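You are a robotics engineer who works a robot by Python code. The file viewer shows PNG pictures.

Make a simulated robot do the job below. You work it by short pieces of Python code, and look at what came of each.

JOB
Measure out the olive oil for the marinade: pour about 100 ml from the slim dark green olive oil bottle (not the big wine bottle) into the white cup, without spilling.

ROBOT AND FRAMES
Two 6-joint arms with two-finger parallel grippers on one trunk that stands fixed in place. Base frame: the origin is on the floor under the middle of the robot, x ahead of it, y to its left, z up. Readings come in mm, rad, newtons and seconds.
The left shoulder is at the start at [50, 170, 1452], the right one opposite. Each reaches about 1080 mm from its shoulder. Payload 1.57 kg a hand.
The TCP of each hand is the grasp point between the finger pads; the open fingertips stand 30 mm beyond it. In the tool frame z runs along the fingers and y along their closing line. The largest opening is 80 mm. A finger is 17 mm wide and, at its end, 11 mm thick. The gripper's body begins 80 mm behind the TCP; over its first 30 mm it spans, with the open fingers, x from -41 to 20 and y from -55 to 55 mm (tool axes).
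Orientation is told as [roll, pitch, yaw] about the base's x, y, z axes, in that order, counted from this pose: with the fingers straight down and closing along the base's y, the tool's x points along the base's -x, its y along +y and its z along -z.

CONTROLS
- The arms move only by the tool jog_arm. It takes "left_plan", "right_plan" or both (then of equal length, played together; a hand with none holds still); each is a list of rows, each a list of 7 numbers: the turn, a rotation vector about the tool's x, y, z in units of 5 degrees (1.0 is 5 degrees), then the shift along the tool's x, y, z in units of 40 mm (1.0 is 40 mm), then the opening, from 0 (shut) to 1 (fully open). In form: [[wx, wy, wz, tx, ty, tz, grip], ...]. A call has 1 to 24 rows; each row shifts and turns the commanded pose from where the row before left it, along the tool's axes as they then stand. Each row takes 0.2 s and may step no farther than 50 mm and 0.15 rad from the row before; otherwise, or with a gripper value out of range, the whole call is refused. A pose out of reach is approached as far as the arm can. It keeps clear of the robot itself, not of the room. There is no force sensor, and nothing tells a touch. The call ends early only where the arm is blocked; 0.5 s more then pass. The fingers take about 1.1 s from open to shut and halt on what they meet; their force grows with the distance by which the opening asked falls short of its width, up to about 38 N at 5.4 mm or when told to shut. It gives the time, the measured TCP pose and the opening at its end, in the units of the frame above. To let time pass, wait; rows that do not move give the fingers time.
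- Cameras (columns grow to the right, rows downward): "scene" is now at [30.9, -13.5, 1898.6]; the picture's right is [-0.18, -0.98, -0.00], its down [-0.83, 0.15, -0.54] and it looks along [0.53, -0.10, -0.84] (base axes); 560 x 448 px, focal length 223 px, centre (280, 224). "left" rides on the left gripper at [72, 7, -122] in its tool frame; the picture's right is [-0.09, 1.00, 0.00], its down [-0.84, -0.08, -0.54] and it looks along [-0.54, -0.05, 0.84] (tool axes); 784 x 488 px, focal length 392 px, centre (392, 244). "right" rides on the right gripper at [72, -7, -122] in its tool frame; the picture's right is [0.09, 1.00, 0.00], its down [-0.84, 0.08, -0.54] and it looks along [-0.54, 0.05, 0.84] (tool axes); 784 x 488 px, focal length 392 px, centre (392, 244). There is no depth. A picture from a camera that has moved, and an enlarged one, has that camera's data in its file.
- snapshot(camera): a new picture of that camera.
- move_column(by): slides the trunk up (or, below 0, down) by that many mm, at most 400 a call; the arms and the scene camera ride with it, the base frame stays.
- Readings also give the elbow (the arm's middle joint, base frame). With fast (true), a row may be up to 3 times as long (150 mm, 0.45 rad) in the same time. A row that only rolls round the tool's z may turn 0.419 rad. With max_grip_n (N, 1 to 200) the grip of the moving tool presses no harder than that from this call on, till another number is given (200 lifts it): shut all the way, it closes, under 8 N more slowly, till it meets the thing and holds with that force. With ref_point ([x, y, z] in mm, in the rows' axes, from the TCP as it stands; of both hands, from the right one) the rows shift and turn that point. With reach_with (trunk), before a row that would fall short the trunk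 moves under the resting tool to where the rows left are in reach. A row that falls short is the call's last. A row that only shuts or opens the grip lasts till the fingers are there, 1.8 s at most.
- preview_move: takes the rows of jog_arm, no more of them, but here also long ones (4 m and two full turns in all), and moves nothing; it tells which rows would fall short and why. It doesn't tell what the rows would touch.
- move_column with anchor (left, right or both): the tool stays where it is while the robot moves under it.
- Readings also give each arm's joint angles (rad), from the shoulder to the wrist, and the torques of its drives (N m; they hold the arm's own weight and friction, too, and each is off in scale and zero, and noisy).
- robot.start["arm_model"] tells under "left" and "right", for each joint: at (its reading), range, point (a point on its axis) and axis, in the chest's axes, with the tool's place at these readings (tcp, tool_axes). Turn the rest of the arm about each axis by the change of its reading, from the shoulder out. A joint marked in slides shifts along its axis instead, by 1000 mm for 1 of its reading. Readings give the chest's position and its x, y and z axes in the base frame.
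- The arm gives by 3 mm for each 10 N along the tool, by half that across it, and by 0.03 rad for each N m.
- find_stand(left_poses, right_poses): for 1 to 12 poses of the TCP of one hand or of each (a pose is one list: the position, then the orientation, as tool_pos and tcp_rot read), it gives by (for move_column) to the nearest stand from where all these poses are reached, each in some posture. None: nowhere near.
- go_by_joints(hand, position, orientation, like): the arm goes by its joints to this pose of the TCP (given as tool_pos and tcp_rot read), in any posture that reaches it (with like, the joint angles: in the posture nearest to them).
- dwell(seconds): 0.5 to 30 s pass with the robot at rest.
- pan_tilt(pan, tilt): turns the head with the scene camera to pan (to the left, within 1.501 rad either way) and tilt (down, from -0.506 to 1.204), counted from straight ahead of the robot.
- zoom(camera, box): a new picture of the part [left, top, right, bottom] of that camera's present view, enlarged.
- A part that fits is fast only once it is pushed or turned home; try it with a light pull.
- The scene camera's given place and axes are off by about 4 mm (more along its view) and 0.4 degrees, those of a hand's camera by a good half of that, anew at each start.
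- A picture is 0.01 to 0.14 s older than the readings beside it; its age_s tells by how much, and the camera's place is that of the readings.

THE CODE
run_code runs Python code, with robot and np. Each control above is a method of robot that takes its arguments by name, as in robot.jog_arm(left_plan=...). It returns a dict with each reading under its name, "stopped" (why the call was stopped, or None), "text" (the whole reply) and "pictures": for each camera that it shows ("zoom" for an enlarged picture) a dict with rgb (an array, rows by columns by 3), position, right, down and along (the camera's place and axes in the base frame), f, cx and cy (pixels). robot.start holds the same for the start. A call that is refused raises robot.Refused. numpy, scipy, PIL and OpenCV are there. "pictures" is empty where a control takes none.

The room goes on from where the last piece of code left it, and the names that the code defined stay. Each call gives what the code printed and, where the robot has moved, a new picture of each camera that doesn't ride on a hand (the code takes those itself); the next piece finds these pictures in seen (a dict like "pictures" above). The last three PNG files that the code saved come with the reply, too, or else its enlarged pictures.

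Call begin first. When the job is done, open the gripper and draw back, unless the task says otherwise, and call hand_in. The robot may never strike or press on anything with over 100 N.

Request:
begin()

```text
The code runs in /workdir/runs/start0.
clock: 0.0
left_tool_pos: [793.6, 170.9, 1232.4]
left_tcp_rot: [0.001, 0.0, 0.0]
left_finger_gap: 80.0
left_joint angles: [0.0, 0.0, 0.171, 0.171, 0.0, -1.571, 0.0]
left_joint torques: [0.04, 0.17, -0.03, -0.18, -0.01, -0.02, 0.0]
left_elbow: [692.4, 169.4, 1450.1]
right_tool_pos: [691.0, -404.0, 1231.4]
right_tcp_rot: [0.0, 0.0, 0.002]
right_finger_gap: 80.2
right_joint angles: [0.351, 0.0, 0.127, 0.154, 0.0, -1.571, -0.351]
right_joint torques: [0.01, 0.02, 0.11, 0.2, 0.0, -0.02, -0.01]
right_elbow: [597.3, -370.1, 1452.1]
trunk travel left (down, up): [-957.0, 13.0]
chest position: [1.6, -1.0, 1452.0]
chest axes: [[1.0, 0.0, -0.0008], [0.0, 1.0, 0.0003], [0.0008, -0.0003, 1.0]]
head pan, tilt: [-0.183, 0.997]
at 0 s; pictures: scene
```

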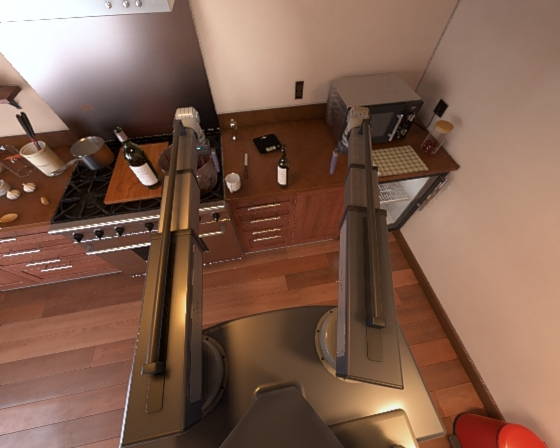

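```python
import pprint
from PIL import Image
print(robot.start.keys())
pprint.pprint(robot.start['arm_model'])
z=robot.zoom(camera='scene',box=[200,105,320,201])
Image.fromarray(z['pictures']['zoom']['rgb']).save('z.png')
print({k:v for k,v in z['pictures']['zoom'].items() if k!='rgb'})
for c in ['left','right']:
    s=robot.snapshot(camera=c)
    Image.fromarray(s['pictures'][c]['rgb']).save(c+'.png')
    print({k:v for k,v in s['pictures'][c].items() if k!='rgb'})
```

```text
dict_keys(['stopped', 'text', 'clock', 'left_tool_pos', 'left_tcp_rot', 'left_finger_gap', 'left_joint angles', 'left_joint torques', 'left_elbow', 'right_tool_pos', 'right_tcp_rot', 'right_finger_gap', 'right_joint angles', 'right_joint torques', 'right_elbow', 'trunk travel left (down, up)', 'chest position', 'chest axes', 'head pan, tilt', 'pictures', 'arm_model'])
{'left': {'at': [-0.00017, 0.0, 0.17122, 0.17122, -0.00052, -1.57045, 0.0007],
          'axis': [[-0.0008, 0.0003, 1.0],
                   [0.0, 0.0, 0.0],
                   [1.0, -0.0001, 0.0008],
                   [1.0, -0.0001, 0.0008],
                   [-1.0, 0.0001, -0.0008],
                   [-0.0001, -1.0, -0.0002],
                   [-0.0011, -0.0002, 1.0]],
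          'point': [[48.9, 170.4, -109.3],
                    [48.8, 170.5, 0.7],
                    [500.1, 170.4, 1.0],
                    [691.3, 170.4, 1.2],
                    [691.3, 170.4, 1.2],
                    [791.3, 170.4, 1.3],
                    [791.4, 170.4, -63.7]],
          'range': [[-1.8675, 1.8675],
                    [0.0, 0.0],
                    [0.0, 0.24435],
                    [0.0, 0.24435],
                    [-2.86234, 2.86234],
                    [-2.00713, 2.00713],
                    [-3.00197, 3.00197]],
          'slides': [False, False, True, True, False, False, False],
          'tcp': [791.6, 170.4, -218.7],
          'tool_axes': [[-1.0, -0.0005, -0.0011],
                        [-0.0005, 1.0, 0.0002],
                        [0.0011, 0.0002, -1.0]]},
 'right': {'at': [0.35046, 0.0, 0.12723, 0.15359, 0.0, -1.5708, -0.35046],
           'axis': [[0.0008, -0.0003, -1.0],
                    [0.0, 0.0, 0.0],
                    [0.9392, -0.3434, 0.0009],
                    [0.9392, -0.3434, 0.0009],
                    [0.9392, -0.3434, 0.0009],
                    [-0.3434, -0.9392, 0.0001],
                    [0.0008, -0.0004, -1.0]],
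           'point': [[48.9, -169.6, -109.2],
                     [48.8, -169.5, 0.8],
                     [431.4, -309.4, 1.1],
                     [594.5, -369.0, 1.3],
                     [594.5, -369.0, 1.3],
                     [688.4, -403.3, 1.4],
                     [688.4, -403.4, -63.6]],
           'range': [[-1.8675, 1.8675],
                     [0.0, 0.0],
                     [0.0, 0.24435],
                     [0.0, 0.24435],
                     [-2.86234, 2.86234],
                     [-2.00713, 2.00713],
                     [-3.00197, 3.00197]],
           'slides': [False, False, True, True, False, False, False],
           'tcp': [688.5, -403.4, -218.6],
           'tool_axes': [[-1.0, 0.0001, -0.0008],
                         [0.0, 1.0, -0.0004],
                         [0.0008, -0.0004, -1.0]]}}
{'position': array([  30.9,  -13.5, 1898.6]), 'right': array([-1.821e-01, -9.833e-01, -2.000e-04]), 'down': array([-0.8261,  0.1531, -0.5423]), 'along': array([ 0.5332, -0.0986, -0.8402]), 'f': 1041.5, 'cx': 373.3, 'cy': 555.3, 'age_s': 0.042}
{'position': array([ 721.7,  177. , 1353.3]), 'right': array([9.100e-02, 9.959e-01, 9.000e-04]), 'down': array([ 0.8369, -0.077 ,  0.5419]), 'along': array([ 0.5398, -0.0485, -0.8404]), 'f': 392.0, 'cx': 392.0, 'cy': 244.0, 'age_s': 0.042}
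{'position': array([ 619.2, -411.7, 1352.9]), 'right': array([-9.02e-02,  9.96e-01, -5.00e-04]), 'down': array([0.8371, 0.076 , 0.5418]), 'along': array([ 0.5397,  0.0485, -0.8405]), 'f': 392.0, 'cx': 392.0, 'cy': 244.0, 'age_s': 0.025}
at 0 s; pictures: z.png, left.png, right.png
```

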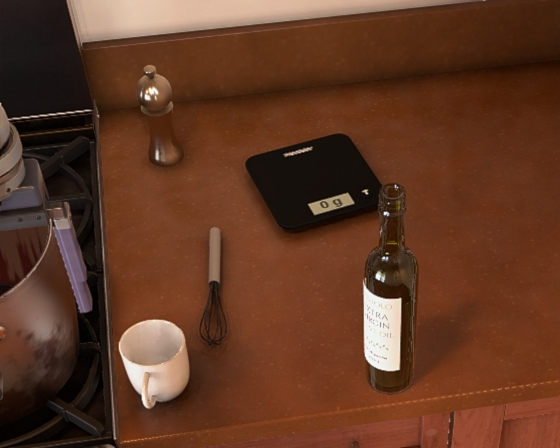

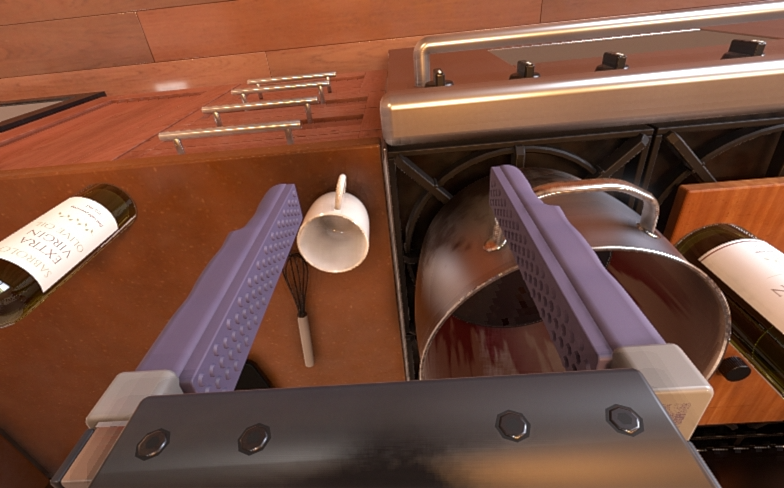

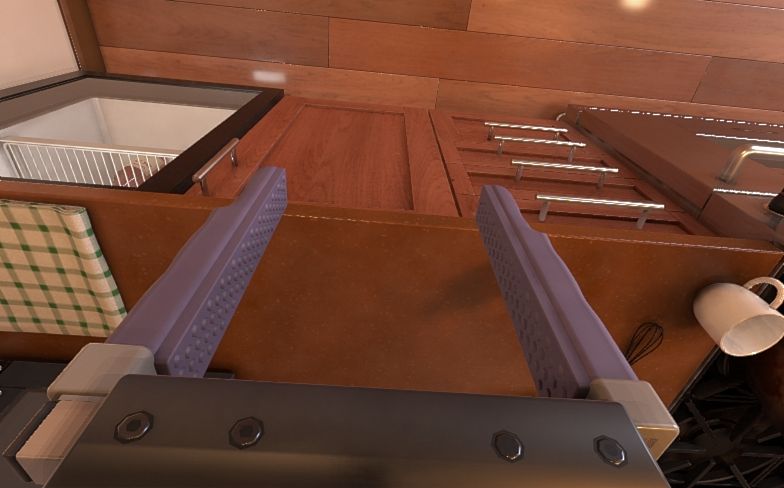

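```python
from scipy.spatial.transform import Rotation as Ro
import cv2
np.set_printoptions(precision=3,suppress=True,linewidth=160)
def ray(p,u,v):
    d=np.array(p['along'])+np.array(p['right'])*(u-p['cx'])/p['f']+np.array(p['down'])*(v-p['cy'])/p['f']
    return np.array(p['position'],float),d/np.linalg.norm(d)
def onz(p,u,v,z):
    o,d=ray(p,u,v); return o+d*(z-o[2])/d[2]
def tri(*obs):
    A=np.zeros((3,3));b=np.zeros(3);rs=[]
    for p,u,v in obs:
        o,d=ray(p,u,v);M=np.eye(3)-np.outer(d,d);A+=M;b+=M@o;rs.append((o,M))
    x=np.linalg.solve(A,b)
    return x,[round(float(np.linalg.norm(M@(x-o))),1) for o,M in rs]
def proj(p,X):
    d=np.array(X,float)-p['position'];zz=d@p['along']
    return np.stack([p['cx']+p['f']*(d@p['right'])/zz,p['cy']+p['f']*(d@p['down'])/zz],-1)
def save(p,n): Image.fromarray(p['rgb']).save(n+'.png')
def snap(c,n=None):
    p=robot.snapshot(camera=c)['pictures'][c]
    if n: save(p,n)
    return p
def zm(c,box,n=None):
    p=robot.zoom(camera=c,box=[float(b) for b in box])['pictures']['zoom']
    if n: save(p,n)
    return p
Z0=z['pictures']['zoom']
L0=snap('left');R0=snap('right')
print('cup rim',tri((Z0,153,343),(L0,333,243),(R0,752,335)))
print('whisk end',tri((Z0,215,229),(L0,309,366)))
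print('counter corner',tri((Z0,118,444),(L0,381,146)))
a=zm('left',[262,160,422,290],'a')
b=zm('scene',[245,125,305,195],'b')
c=zm('scene',[215,160,255,200],'c')
print(a['rgb'].shape,b['rgb'].shape,c['rgb'].shape)
```

```text
cup rim (array([951.222,  87.506, 988.324]), [4.2, 3.8, 0.6])
whisk end (array([1235.229,   -9.174,  912.658]), [0.9, 0.9])
counter corner (array([872.337, 148.436, 908.789]), [2.7, 2.7])
(488, 784, 3) (448, 560, 3) (448, 560, 3)
at 0 s; pictures: a.png, b.png, c.png
```

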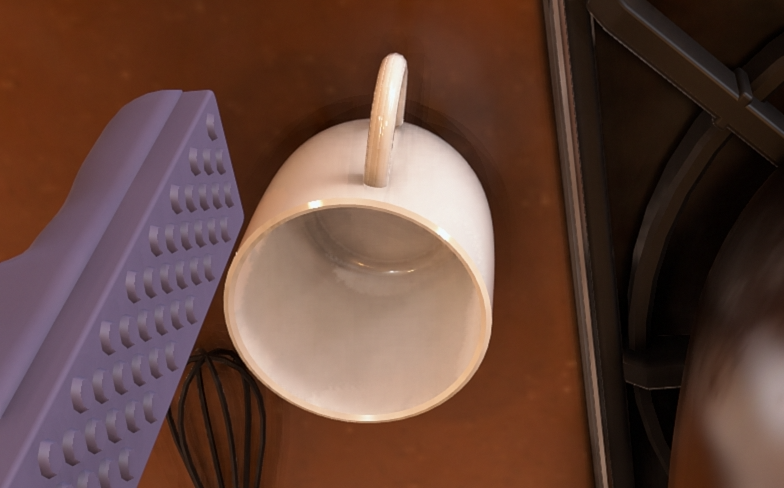

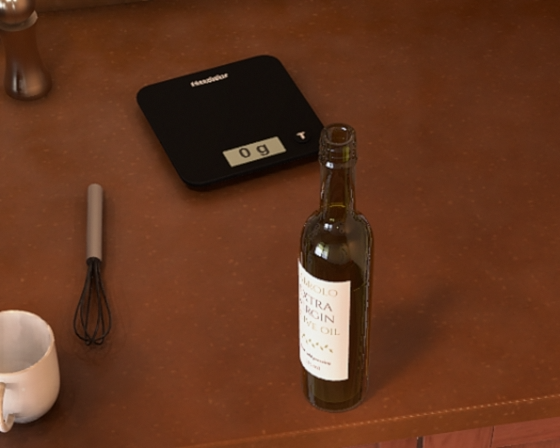

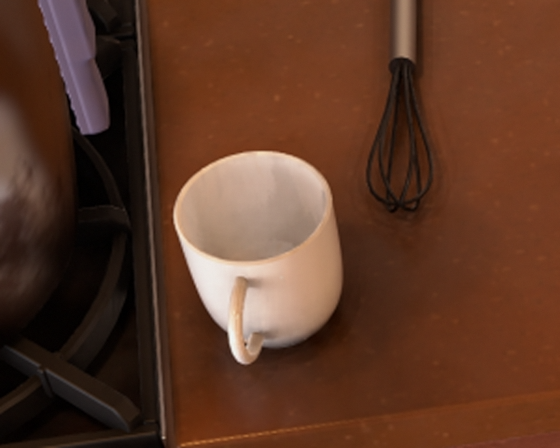

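```python
from scipy.optimize import least_squares
def circ_fit(obs,x0):
    def res(x):
        r=[]
        for p,pts in obs:
            for u,v in pts:
                q=onz(p,u,v,x[2]); r.append(np.hypot(q[0]-x[0],q[1]-x[1])-x[3])
        return r
    s=least_squares(res,x0);return s.x,np.round(s.fun,1)
print(circ_fit([(a,[(224,300),(493,310),(345,199),(365,423),(250,235),(460,245),(450,392),(265,385)]),(c,[(174,215),(332,198),(262,151),(245,266),(200,168),(315,170),(195,250),(305,245)])],[950,87,988,40]))
for n,(u,v) in dict(BL=(133,89),BR=(273,52),FL=(190,190),FR=(335,148),disp=(254,151),T=(301,136)).items():
    print(n,onz(b,u,v,920))
print('bottle base front',onz(b,335,412,903),'L',onz(b,303,385,908),'R',onz(b,366,385,908))
print('pepper',onz(b,28,85,905))
print('whisk',onz(b,95,185,912),onz(b,92,347,912))
print('edge',onz(b,300,435,905),onz(b,555,397,905))
print('handle',tri((a,394,55),(c,243,362)), tri((a,376,185),(c,241,279)))
for zz in (1150,1170,1190,1210): print(onz(b,338,133,zz))
d=zm('left',[0,150,200,350],'a')
```

```text
(array([952.742,  87.947, 988.152,  39.259]), array([-2.1,  3.5,  2.4, -2.3,  0.4,  3.7, -1.3, -3.5, -2.8,  2.9,  2.3, -2. ,  1.1,  2.4, -4.3, -0.6]))
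BL [1376.535  -65.642  920.   ]
BR [1412.62  -225.356  920.   ]
FL [1204.03  -104.055  920.   ]
FR [1241.178 -261.911  920.   ]
disp [1251.898 -177.948  920.   ]
T [1266.594 -230.415  920.   ]
bottle base front [ 897.922 -195.463  903.   ] L [ 931.588 -171.623  908.   ] R [ 920.91  -229.224  908.   ]
pepper [1425.162   46.415  905.   ]
whisk [1239.093   -9.525  912.   ] [1011.617   16.35   912.   ]
edge [ 874.822 -158.52   905.   ] [ 877.062 -399.124  905.   ]
handle (array([888.895, 104.403, 946.583]), [3.3, 3.3]) (array([916.804,  97.979, 975.356]), [3.2, 3.2])
[ 974.384 -209.42  1150.   ]
[ 949.178 -204.186 1170.   ]
[ 923.971 -198.952 1190.   ]
[ 898.764 -193.717 1210.   ]
at 0 s; pictures: a.png
```

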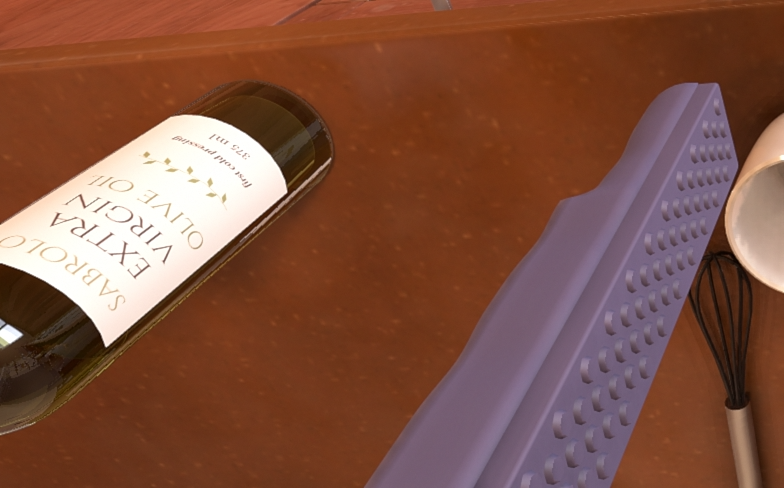

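```python
R0m=np.diag([-1.,1,-1])
def rpy2R(r): return Ro.from_euler('xyz',r).as_matrix()@R0m
def R2rpy(R): return Ro.from_matrix(R@R0m.T).as_euler('xyz')
ST=dict(robot.start)
GR={'left':1.0,'right':1.0}
def upd(r):
    for k,v in r.items():
        if k not in('pictures',): ST[k]=v
    if r.get('stopped'): print('STOPPED',r['stopped'])
    return r
def pose(h): return np.array(ST[h+'_tool_pos'],float),rpy2R(ST[h+'_tcp_rot'])
def show(h=None):
    for hh in ([h] if h else ['left','right']):
        p,R=pose(hh);print(hh,p,'z',R[:,2],'x',R[:,0],'gap',ST[hh+'_finger_gap'],'q',ST[hh+'_joint angles'])
    print('chest',ST['chest position'],'t',ST['clock'])
def rows_between(p0,Ra,p1,Rb,g,dmm=25,drad=0.1,n=None,ease=False):
    rv=Ro.from_matrix(Ra.T@Rb).as_rotvec()
    if n is None: n=int(max(1,np.ceil(np.linalg.norm(p1-p0)/dmm),np.ceil(np.linalg.norm(rv)/drad)))
    s=np.linspace(0,1,n+1)
    if ease: s=(1-np.cos(np.pi*s))/2
    rows=[]
    for i in range(n):
        Ri=Ra@Ro.from_rotvec(rv*s[i]).as_matrix()
        ds=s[i+1]-s[i]
        rows.append([float(x) for x in list(rv*ds/np.radians(5))+list(Ri.T@(p1-p0)*ds/40)+[g]])
    return rows
def run_rows(h,rows,**kw):
    for i in range(0,len(rows),24):
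        r=upd(robot.jog_arm(**{h+'_plan':rows[i:i+24]},**kw))
        if r.get('stopped') or 'short' in r['text']:
            print(r['text']);return r
    return r
def goto(h,p1=None,R1=None,g=None,dmm=25,drad=0.1,n=None,ease=False,**kw):
    p0,Ra=pose(h)
    if g is not None: GR[h]=g
    p1=p0 if p1 is None else np.array(p1,float)
    R1=Ra if R1 is None else R1
    return run_rows(h,rows_between(p0,Ra,p1,R1,GR[h],dmm,drad,n,ease),**kw)
def prev(h,p1=None,R1=None,n=8):
    p0,Ra=pose(h)
    p1=p0 if p1 is None else np.array(p1,float)
    R1=Ra if R1 is None else R1
    print(robot.preview_move(**{h+'_plan':rows_between(p0,Ra,p1,R1,GR[h],n=n)})['text'])
prev('left',[794,171,1132],n=10)
prev('right',[691,-404,1032],n=10)
print(robot.find_stand(right_poses=[[1250,-160,980,0,-1.57,0]])['text'])
print(robot.find_stand(right_poses=[[1150,-160,980,0,-1.57,0]])['text'])
print(robot.find_stand(right_poses=[[927,-200,1015,0,-1.57,0]])['text'])
```

```text
left hand would fall short: row 1, 2, 3, 4, 5, 6, 7, 8, 9, 10 (row 1: the arm can't take that pose from this posture; short by 10.0 mm and 0.0 rad; the last pose is in reach with the trunk moved by -100.0 mm; with reach_with the robot looks for a place from which the rows are in reach)
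right hand would fall short: row 1, 2, 3, 4, 5, 6, 7, 8, 9, 10 (row 1: the arm can't take that pose from this posture; short by 19.0 mm and 0.0 rad; the last pose is in reach with the trunk moved by -200.0 mm; with reach_with the robot looks for a place from which the rows are in reach)
by: None
by: None
by: None
at 0 s; pictures: scene
```

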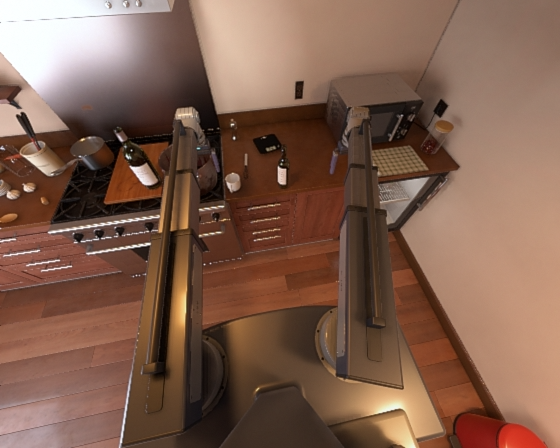

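```python
for P in ([927,-200,1015,0,-1.2,0],[927,-200,1012,0,-1.5708,0],[927,-200,1052,0,-1.5708,0],[927,-200,1032,0,0,0],[927,-200,1015,0,-0.8,0]):
    print(P,robot.find_stand(right_poses=[P])['text'])
def Rtop(th,yaw=0,roll=0):
    # hand pointing at elevation th (deg), camera on top
    t=np.radians(th);zz=np.array([np.cos(t),0,np.sin(t)]);xx=np.array([-np.sin(t),0,np.cos(t)])
    R=np.stack([xx,np.cross(zz,xx),zz],1)
    return Ro.from_euler('z',yaw,degrees=True).as_matrix()@R@Ro.from_euler('z',roll,degrees=True).as_matrix()
def wrist(h):
    p,R=pose(h);return p-220*R[:,2]
def wrows(h,w1,R1,n=None,dmm=25,drad=0.1,ease=False,start=None):
    # rows that interpolate the wrist centre (level) and the orientation
    p0,Ra=pose(h) if start is None else start
    w0=p0-220*Ra[:,2]
    w1=np.array([w1[0],w1[1],w0[2]],float)
    rv=Ro.from_matrix(Ra.T@R1).as_rotvec()
    if n is None: n=int(max(1,np.ceil(np.linalg.norm(w1-w0)/dmm),np.ceil(np.linalg.norm(rv)/drad)))
    s=np.linspace(0,1,n+1)
    if ease: s=(1-np.cos(np.pi*s))/2
    P=[]
    for t in s:
        R=Ra@Ro.from_rotvec(rv*t).as_matrix();P.append((w0+(w1-w0)*t+220*R[:,2],R))
    return poses2rows(P,GR[h])
def poses2rows(P,g):
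    rows=[]
    for (pa,Ra),(pb,Rb) in zip(P[:-1],P[1:]):
        rows.append([float(x) for x in list(Ro.from_matrix(Ra.T@Rb).as_rotvec()/np.radians(5))+list(Ra.T@(pb-pa)/40)+[g]])
    return rows
rows=[[0,0,165/5/12,0,0,0,1]]*12
print(robot.preview_move(left_plan=rows)['text'])
rows2=[[0,0,-165/5/12,0,0,0,1]]*12
print(robot.preview_move(left_plan=rows2)['text'])
r=run_rows('left',rows);print(r['text']);show()
L1=snap('left','a')
```

```text
[927, -200, 1015, 0, -1.2, 0] by: None
[927, -200, 1012, 0, -1.5708, 0] by: None
[927, -200, 1052, 0, -1.5708, 0] by: -400.0
[927, -200, 1032, 0, 0, 0] by: None
[927, -200, 1015, 0, -0.8, 0] by: None
every row is in reach
every row is in reach
clock: 3.0
left_tool_pos: [793.0, 168.8, 1231.4]
left_tcp_rot: [-0.002, -0.001, -2.883]
left_finger_gap: 80.0
left_joint angles: [-0.002, 0.0, 0.171, 0.171, -0.002, -1.571, -2.88]
left_joint torques: [-0.2, 0.13, 0.2, 0.06, 0.04, 0.09, 0.06]
left_elbow: [692.5, 168.8, 1450.6]
right_tool_pos: [691.0, -404.3, 1231.4]
right_tcp_rot: [0.0, 0.002, 0.002]
right_finger_gap: 80.2
right_joint angles: [0.351, 0.0, 0.127, 0.154, 0.0, -1.573, -0.351]
right_joint torques: [0.06, -0.01, -0.17, -0.01, 0.0, -0.03, -0.01]
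right_elbow: [596.1, -367.0, 1454.0]
left joints allow a turn about the tool's z of: [0.0, -5.76]
trunk travel left (down, up): [-957.0, 13.0]
chest position: [1.5, -1.0, 1452.0]
chest axes: [[1.0, 0.0, -0.0008], [0.0, 1.0, 0.0003], [0.0008, -0.0003, 1.0]]
head pan, tilt: [-0.183, 0.997]
left [ 793.   168.8 1231.4] z [-0.001  0.002 -1.   ] x [ 0.967  0.256 -0.001] gap 80.0 q [-0.002, 0.0, 0.171, 0.171, -0.002, -1.571, -2.88]
right [ 691.  -404.3 1231.4] z [-0.002 -0.    -1.   ] x [-1.    -0.002  0.002] gap 80.2 q [0.351, 0.0, 0.127, 0.154, 0.0, -1.573, -0.351]
chest [1.5, -1.0, 1452.0] t 3.0
at 3 s; pictures: scene, a.png
```

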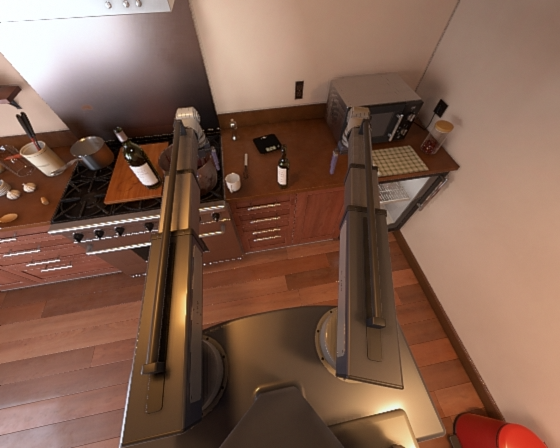

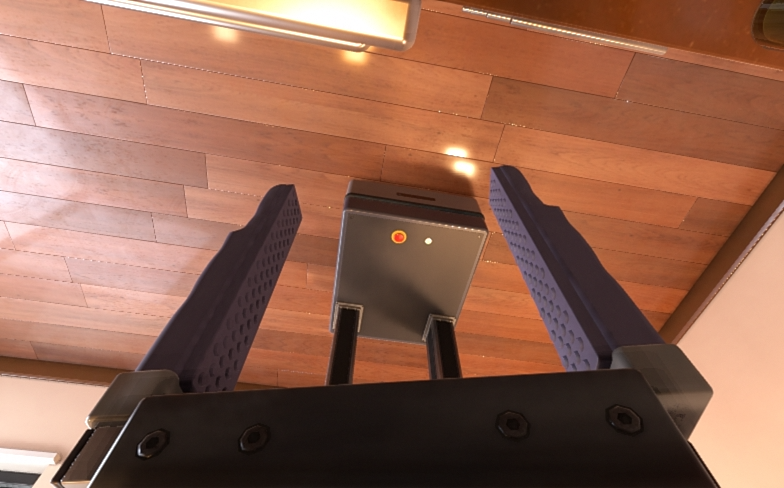

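```python
RB=np.array([[0,0,1.],[0,1,0],[-1,0,0]])
def rot(a,t): return Ro.from_euler(a,t).as_matrix()
def shoulder(h):
    return np.array(ST['chest position'],float)+np.array([48.9,170.4 if h=='left' else -169.6,0.0])
def FK(h,q):
    s=1 if h=='left' else -1
    yaw,r,q5,q6,q7=q
    R=rot('z',s*yaw)@rot('x',-s*q5)@rot('y',-q6)@RB@rot('z',-s*q7)
    w=shoulder(h)+r*np.array([np.cos(s*yaw),np.sin(s*yaw),0])
    return w+220*R[:,2],R
def curq(h):
    j=ST[h+'_joint angles'];return np.array([j[0],400+1000*(j[2]+j[3]),j[4],j[5],j[6]])
for h in ('left','right'):
    p,R=FK(h,curq(h));p2,R2=pose(h);print(p-p2,Ro.from_matrix(R.T@R2).as_rotvec())
def qw(h,x,y,q5,q6,q7):
    s=1 if h=='left' else -1
    d=np.array([x,y])-shoulder(h)[:2]
    return np.array([s*np.arctan2(d[1],d[0]),np.hypot(*d),q5,q6,q7])
def qrows(h,q1,dmm=30,drad=0.1,n=None,ease=False):
    q0=curq(h);q1=np.array(q1,float)
    if n is None:
        ps=[FK(h,q0+(q1-q0)*t) for t in np.linspace(0,1,21)]
        dl=max(np.linalg.norm(b[0]-a[0]) for a,b in zip(ps[:-1],ps[1:]))*20
        da=max(Ro.from_matrix(a[1].T@b[1]).magnitude() for a,b in zip(ps[:-1],ps[1:]))*20
        n=int(max(1,np.ceil(dl/dmm),np.ceil(da/drad)))
        if ease:n=int(np.ceil(n*1.57))
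    s=np.linspace(0,1,n+1)
    if ease: s=(1-np.cos(np.pi*s))/2
    return poses2rows([FK(h,q0+(q1-q0)*t) for t in s],GR[h])
def goq(h,q1,**kw):
    r=run_rows(h,qrows(h,q1,**kw));return r
goq('left',qw('left',750,100,0,np.radians(-35),-2.95));show('left')
L2=snap('left','a')
goq('left',qw('left',838,90,0,np.radians(-52),-2.95));show('left')
L3=snap('left','b')
```

```text
[-0.645 -0.444  0.6  ] [ 0.    -0.001  0.001]
[-1.576 -0.286  0.601] [ 0.001 -0.    -0.002]
left [ 929.    84.  1324.4] z [ 0.816 -0.079 -0.573] x [0.578 0.135 0.805] gap 80.0 q [-0.098, 0.0, 0.15, 0.15, -0.002, -0.609, -2.948]
chest [1.5, -1.2, 1451.6] t 5.4
left [ 974.4   78.4 1275.7] z [ 0.612 -0.06  -0.788] x [0.789 0.116 0.604] gap 80.0 q [-0.099, 0.0, 0.197, 0.197, 0.002, -0.908, -2.946]
chest [1.8, -1.1, 1451.6] t 6.9
at 7 s; pictures: scene, a.png, b.png
```

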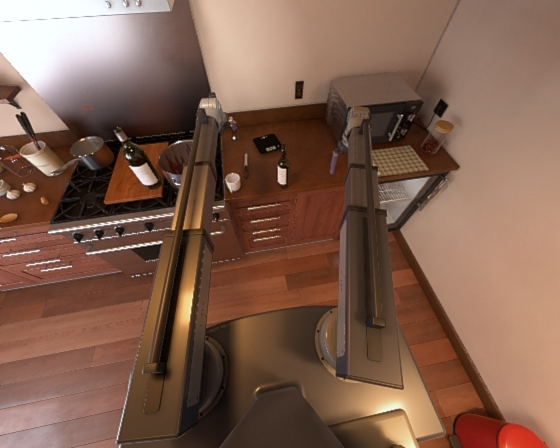

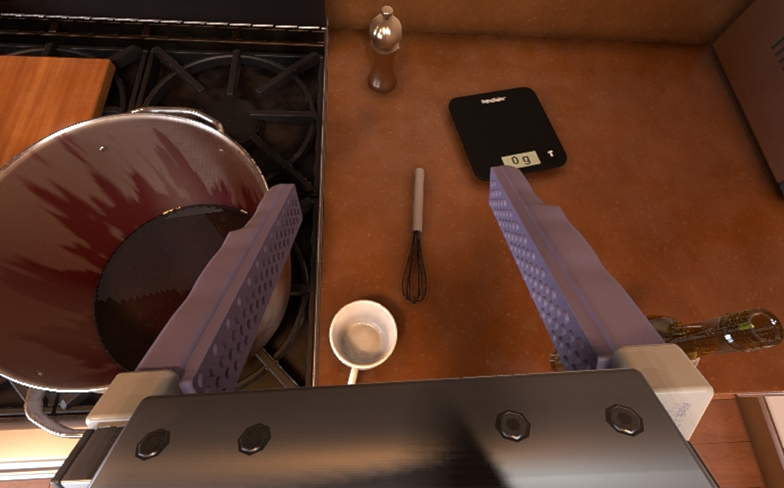

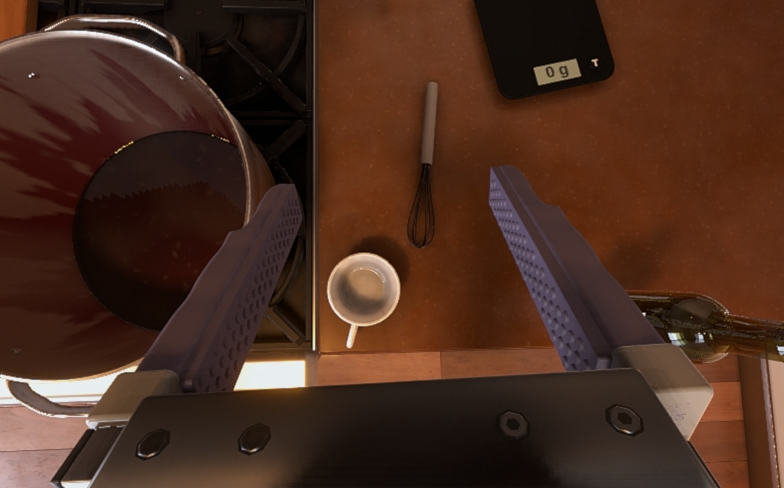

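```python
print('rivet1',tri((L2,102,149),(L3,32,75)),'rivet2',tri((L2,221,150),(L3,181,78)),'rivet3',tri((L2,40,374),(L3,17,351)))
print('scale T',tri((L2,551,154),(L3,595,63),(b,301,136)))
print('whisk end',tri((L2,419,169),(L3,432,83),(L0,309,366),(b,95,185)))
print('mouth',tri((L2,766,326),(b,338,133)))
print(circ_fit([(L2,[(150,112),(60,132),(268,190),(0,174),(70,389),(0,372)]),(L3,[(80,31),(0,42),(200,75),(247,170),(60,379),(0,377)])],[1030,330,1130,140]))
C3=zm('left',[299,250,429,331],'a')
```

```text
rivet1 (array([1138.112,  371.13 , 1076.906]), [0.4, 0.4]) rivet2 (array([1134.191,  244.522, 1083.402]), [0.2, 0.2]) rivet3 (array([ 906.679,  366.068, 1081.226]), [0.1, 0.1])
scale T (array([1243.087, -223.896,  934.315]), [2.7, 1.7, 4.3])
whisk end (array([1215.38 ,   -3.736,  927.904]), [3.2, 2.3, 1.5, 6.4])
mouth (array([ 914.105, -195.613, 1194.971]), [2.7, 2.7])
(array([1021.842,  305.257, 1118.991,  131.035]), array([ 0.5, -0.6, -0.4, -1.6, -0.5,  0.8, -0.8,  1.3,  1.9, -1.2, -1.4,  1.9]))
at 7 s; pictures: a.png
```

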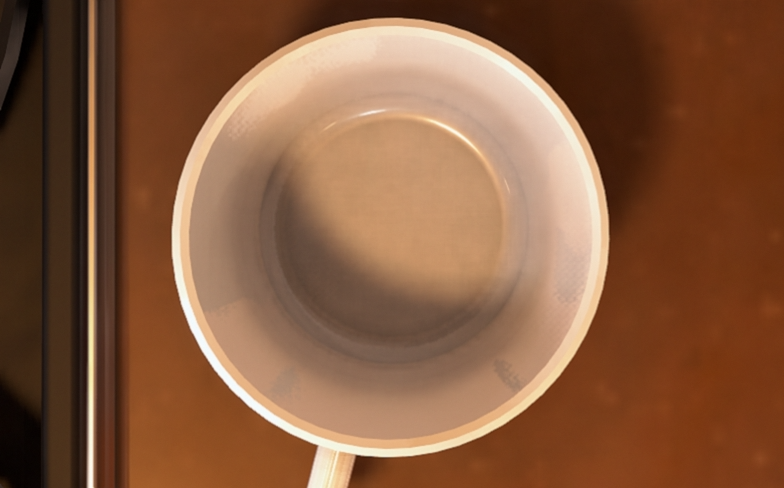

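```python
def col(by,**kw):
    r=upd(robot.move_column(by=float(by),**kw));return r
def colto(zz,**kw):
    d=zz-ST['chest position'][2]
    while abs(d)>400:
        col(np.sign(d)*300,**kw);d=zz-ST['chest position'][2]
    return col(d,**kw)
goq('right',qw('right',560,-230,0,-0.6,0))
r=colto(1290);print(r['text']);show()
def zat(c,X,half_mm,n=None,p=None):
    if p is None: p=snap(c)
    u,v=proj(p,X);dist=(np.array(X)-p['position'])@p['along']
    H,W=p['rgb'].shape[:2]
    hh=max(half_mm*p['f']/dist,H/12);hw=hh*W/H
    u=np.clip(u,hw,W-hw);v=np.clip(v,hh,H-hh)
    return zm(c,[u-hw,v-hh,u+hw,v+hh],n)
CUP=np.array([945,88,990.])
V={}
V['top']=zat('left',CUP,48,'a')
goq('left',qw('left',700,90,0,np.radians(-25),-2.95));robot.dwell(seconds=0.5)
upd(robot.dwell(seconds=0.5))
V['mid']=zat('left',CUP-[0,0,30],62,'b')
R1=snap('right','c')
```

```text
clock: 12.8
left_tool_pos: [974.2, 78.4, 1115.6]
left_tcp_rot: [0.151, 0.648, -2.995]
left_finger_gap: 80.0
left_joint angles: [-0.098, 0.0, 0.195, 0.195, 0.002, -0.908, -2.948]
left_joint torques: [0.1, 0.14, 0.13, 0.02, -0.01, 0.52, 0.0]
left_elbow: [736.6, 103.0, 1289.5]
right_tool_pos: [738.0, -251.8, 1164.7]
right_tcp_rot: [-0.001, -0.97, -0.112]
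right_finger_gap: 80.2
right_joint angles: [0.119, 0.0, 0.044, 0.068, 0.007, -0.599, -0.01]
right_joint torques: [0.09, 0.01, 0.26, 0.23, 0.0, 0.71, -0.01]
right_elbow: [459.3, -219.0, 1288.6]
trunk travel left (down, up): [-795.0, 175.0]
chest position: [2.3, 0.4, 1289.5]
chest axes: [[1.0, 0.0, -0.0007], [0.0, 1.0, 0.0002], [0.0007, -0.0002, 1.0]]
head pan, tilt: [-0.183, 0.997]
left [ 974.2   78.4 1115.6] z [ 0.612 -0.062 -0.788] x [0.789 0.116 0.604] gap 80.0 q [-0.098, 0.0, 0.195, 0.195, 0.002, -0.908, -2.948]
right [ 738.  -251.8 1164.7] z [ 0.82  -0.093 -0.565] x [-0.562  0.063 -0.825] gap 80.2 q [0.119, 0.0, 0.044, 0.068, 0.007, -0.599, -0.01]
chest [2.3, 0.4, 1289.5] t 12.8
at 16 s; pictures: scene, a.png, b.png, c.png
```

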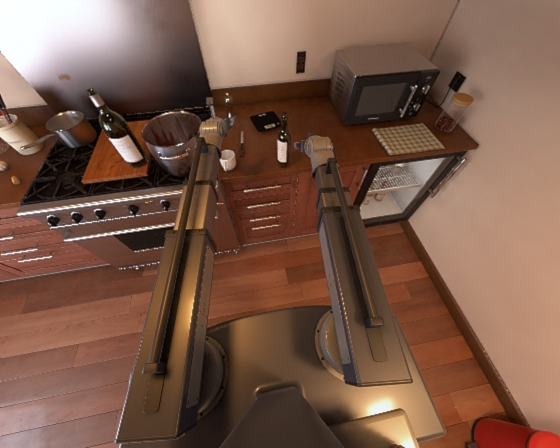

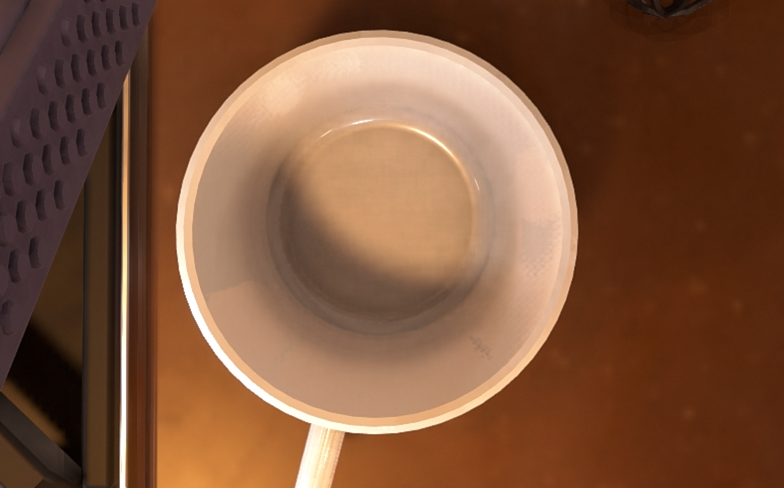

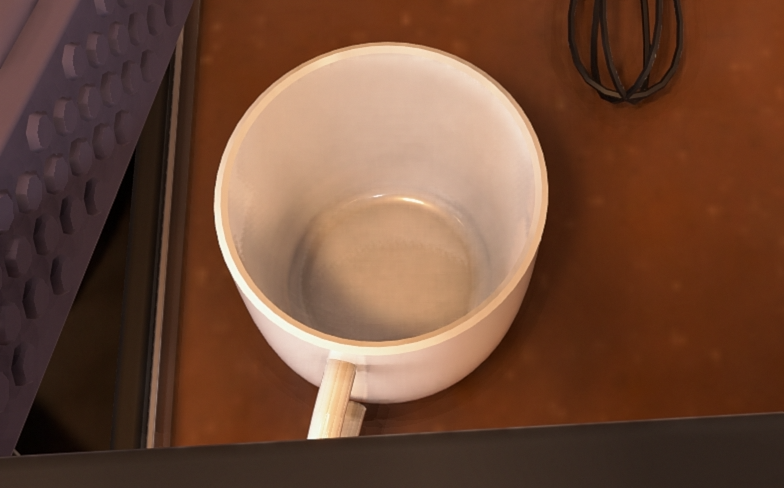

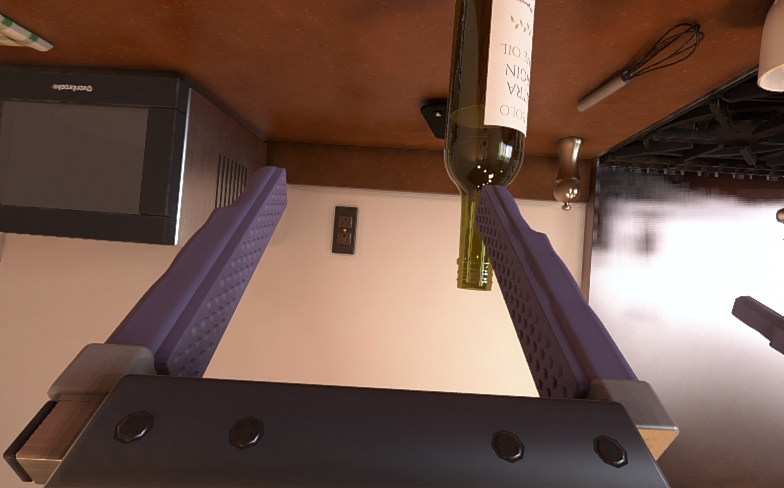

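```python
goq('left',qw('left',600,100,0,np.radians(-12),-2.95))
goq('right',qw('right',560,-185,0,-0.6,0))
colto(1200);upd(robot.dwell(seconds=0.5));show()
V['low']=zat('left',CUP-[0,0,35],65,'a')
R2=snap('right','b')
BOT=np.array([915,-196,1050.])
B2=zat('right',[915,-196,1090],110,'c')
```

```text
left [ 815.1   72.2 1153.6] z [ 0.969 -0.126 -0.214] x [0.233 0.163 0.959] gap 80.0 q [-0.127, 0.0, 0.079, 0.079, 0.009, -0.215, -2.958]
right [ 741.5 -188.6 1075.5] z [ 0.823 -0.03  -0.567] x [-0.567  0.021 -0.824] gap 80.2 q [0.024, 0.0, 0.042, 0.068, -0.023, -0.6, 0.024]
chest [1.6, -0.2, 1200.6] t 21.1
at 21 s; pictures: scene, a.png, b.png, c.png
```

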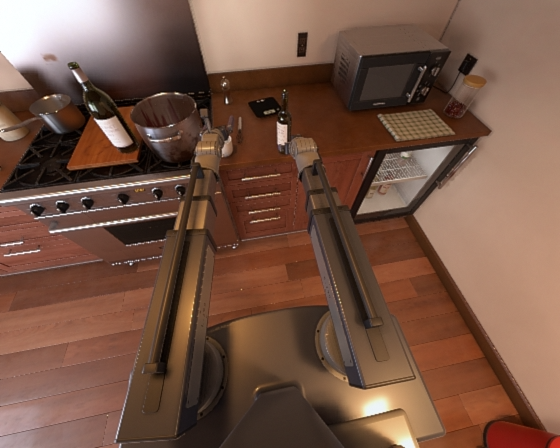

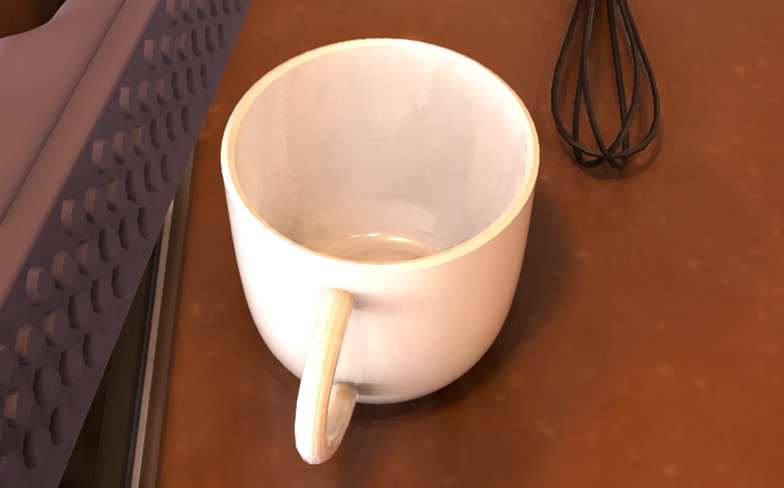

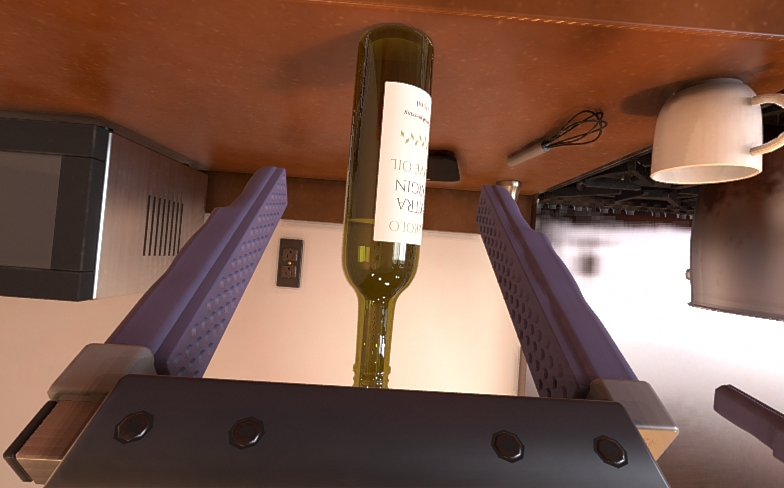

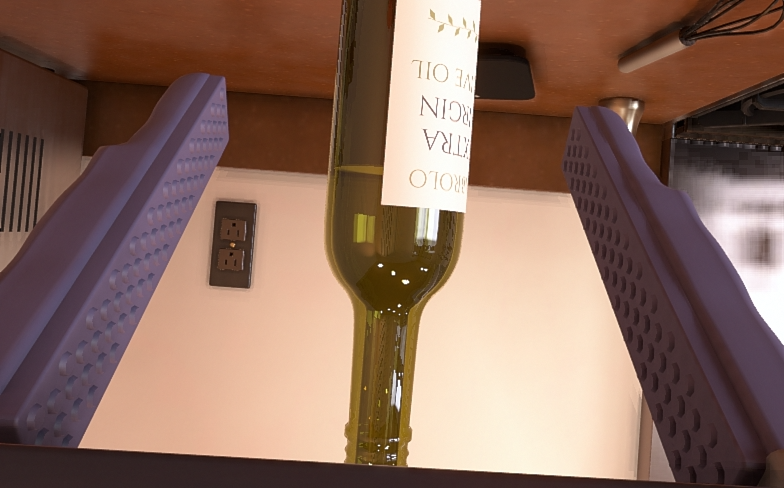

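```python
print(R2['position'],R1['position'])
B2a=zm('right',[290,180,480,298])
def enh(p,n,gam=0.55,flip=False,sc=1):
    im=(255*(p['rgb']/255.)**gam).astype(np.uint8)
    if flip: im=im[::-1,::-1]
    I=Image.fromarray(im)
    if sc!=1: I=I.resize((int(I.width*sc),int(I.height*sc)),Image.LANCZOS)
    I.save(n+'.png')
enh(B2a,'a')
enh({'rgb':R1['rgb'][0:300,380:600]},'b',sc=3)
V['side']=zm('right',[594,70,784,188],'c')
```

```text
[ 601.1 -190.9 1084. ] [ 598.5 -243.3 1173.9]
at 21 s; pictures: a.png, b.png, c.png
```

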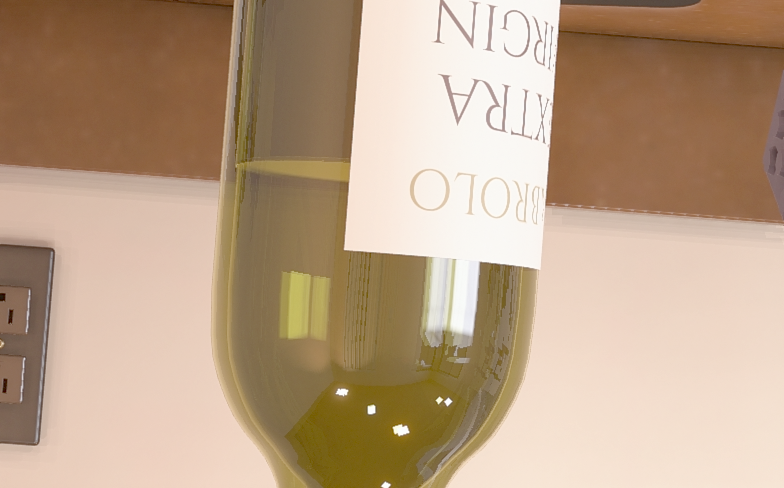

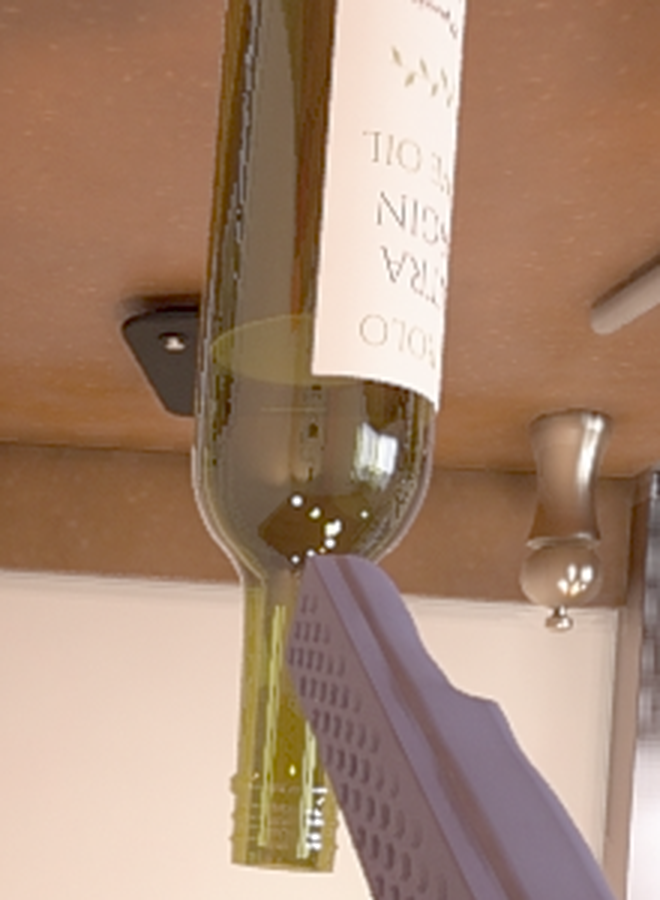

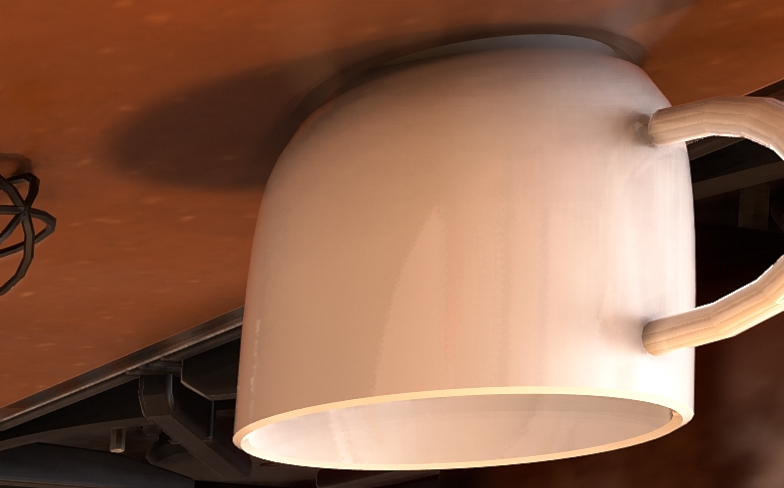

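```python
rim,res=circ_fit([(V['top'],[(176,235),(578,232),(378,30),(378,434)]),(V['mid'],[(215,198),(548,195),(385,42)]),(V['low'],[(221,155),(540,152),(380,38)]),(C3,[(172,238),(609,236),(392,17),(390,457)])],[945,88,995,39]);print(rim,res)
rin,res=circ_fit([(V['top'],[(192,232),(563,230),(378,45),(378,418)]),(V['mid'],[(228,198),(535,195),(385,342)]),(V['low'],[(234,155),(527,152),(380,264)])],[945,88,995,36]);print(rin,res)
print(circ_fit([(V['top'],[(281,222),(478,220),(380,122),(378,320)]),(V['mid'],[(385,198),(301,270),(472,268)]),(V['low'],[(385,237)])],[945,88,925,24]))
def sil(p,u,v,c):
    # radius, height at which the ray grazes a vertical axis at c
    o,d=ray(p,u,v);t=((np.array(c[:2])-o[:2])@d[:2])/(d[:2]@d[:2]);q=o+t*d
    s=np.sign(np.cross(d[:2],q[:2]-np.array(c[:2])))
    return round(float(s*np.hypot(*(q[:2]-c[:2]))),2),round(float(q[2]),1)
print('side rim',circ_fit([(V['side'],[(233,438),(694,413),(460,470),(450,467),(560,460),(320,467)])],[945,88,995,39]))
def axfit(obs,x0):
    def res(x): return [abs(sil2(p,u,v,x[:2]))-x[2] for p,pts in obs for u,v in pts]
    s=least_squares(res,x0);return s.x,np.round(s.fun,1)
def sil2(p,u,v,c):
    o,d=ray(p,u,v);n=np.array([-d[1],d[0]]);n/=np.linalg.norm(n);return (o[:2]-c)@n
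bx,res=axfit([(B2a,[(233,0),(214,300),(561,0),(537,290)]),(R1,[(455.5,0),(445,140),(535,0),(526,135)]),(L0,[(100,252),(45,218),(22,316)])],[915,-196,28]);print(bx,res)
bx2,res=axfit([(B2a,[(233,0),(214,300),(561,0),(537,290)]),(R1,[(455.5,0),(445,140),(535,0),(526,135)])],[915,-196,28]);print(bx2,res)
print('level',sil(B2a,236,166,bx2),'R1 level',sil(R1,380+211/3,347/3,bx2))
print('mouth',sil(R1,457.5,287,bx2),sil(R1,491,290,bx2))
print('base',sil(R2,358,45,bx2),sil(R2,434,50,bx2))
for nm in ('top','mid','low'):
    im=V[nm]['rgb'].astype(float); lo,hi=np.percentile(im[120:330,280:480],[1,99]);Image.fromarray(np.clip((im-lo)/(hi-lo)*255,0,255).astype(np.uint8)[20:440,170:590]).resize((840,840),Image.LANCZOS).save(nm+'.png')
```

```text
[947.895  90.073 990.461  39.255] [ 0.6 -0.3  0.2  0.1 -1.2  0.8 -0.2  0.4 -0.3  0.1  0.1 -0.3  0.  -0. ]
[947.95   90.062 990.306  36.222] [ 0.6 -0.3  0.2  0.2 -1.1  0.7  0.   0.4 -0.5 -0.1]
(array([947.462,  90.575, 924.279,  23.955]), array([ 0.4, -0.1,  0.2,  0.1, -0.2, -0.5, -0. ,  0.2]))
side rim (array([ 601.103, -190.898, 1083.999,    0.   ]), array([ 0., -0.,  0., -0.,  0., -0.]))
[ 914.825 -195.436   30.751] [ 1.2  0.2  0.7  0.2  0.5  0.5  0.7  0.9  0.6 -2.7 -2.9]
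[ 913.215 -195.532   31.216] [ 0.4 -0.5  0.2 -0.3  0.   0.  -0.1  0.1]
level (-28.57, 1058.3) R1 level (-28.44, 1057.2)
mouth (-12.71, 1194.9) (13.28, 1194.8)
base (-31.11, 918.0) (30.17, 916.4)
at 21 s; pictures: top.png, mid.png, low.png
```

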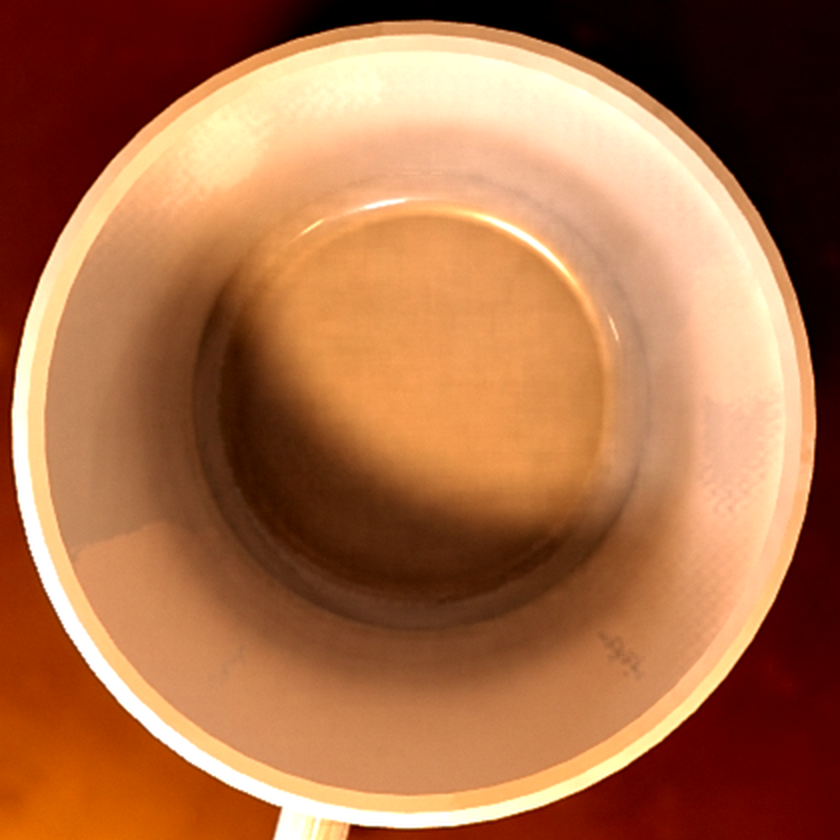

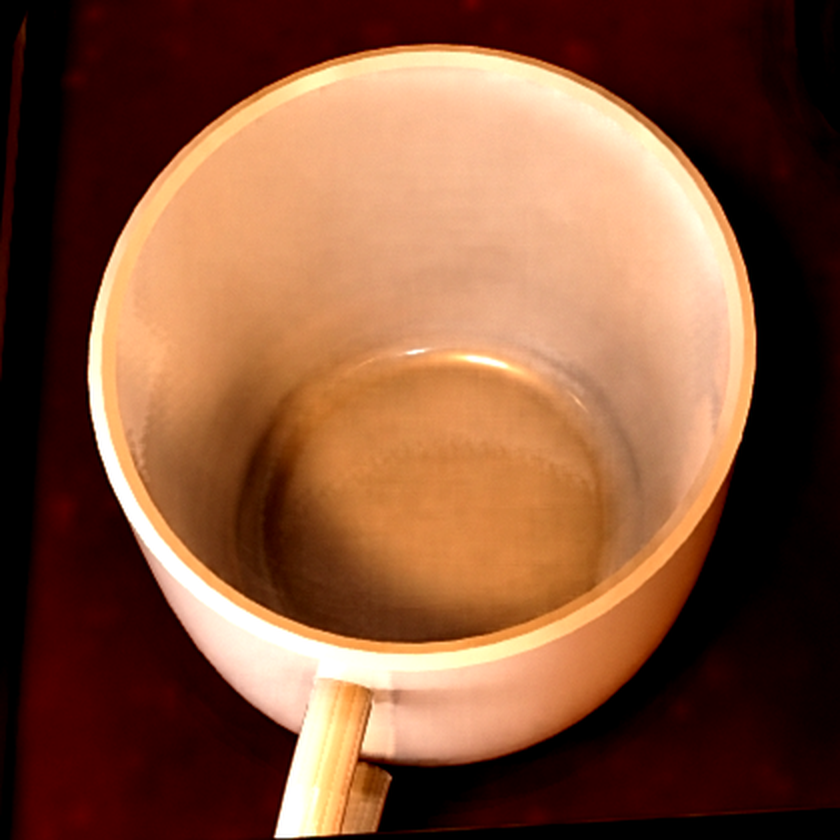

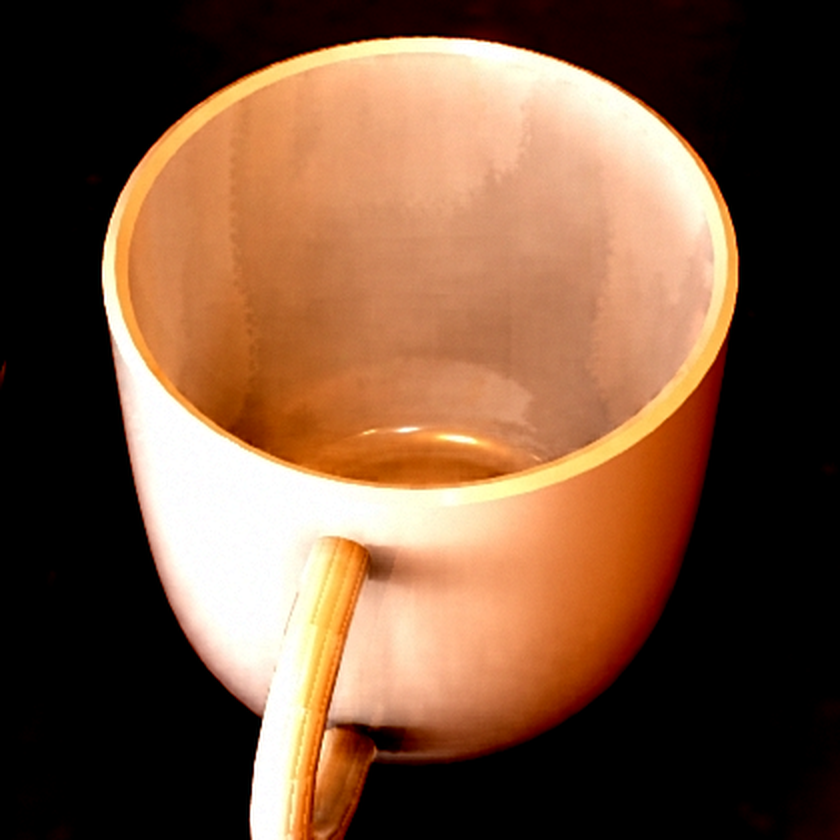

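```python
B2b=zm('right',[265,230,515,386])
B2c=zm('right',[290,10,490,135])
goq('left',qw('left',470,290,0,-0.25,-2.95))
goq('right',qw('right',600,0,0,-0.6,0))
colto(1075);upd(robot.dwell(seconds=0.5));show()
R3=snap('right','a')
V['side2']=zat('right',[948,90,953],50,'b')
print(V['side2']['position'])
save(B2b,'c')
```

```text
left [ 674.6  348.7 1019.9] z [ 0.932  0.265 -0.246] x [0.18  0.249 0.951] gap 80.0 q [0.279, 0.0, 0.017, 0.017, 0.007, -0.248, -2.957]
right [772.2  52.4 950.9] z [ 0.79   0.248 -0.561] x [-0.537 -0.164 -0.828] gap 80.2 q [-0.297, 0.0, 0.075, 0.098, 0.009, -0.595, -0.007]
chest [1.8, 0.4, 1074.7] t 29.5
[641.4   5.2 960.5]
at 30 s; pictures: scene, a.png, b.png, c.png
```

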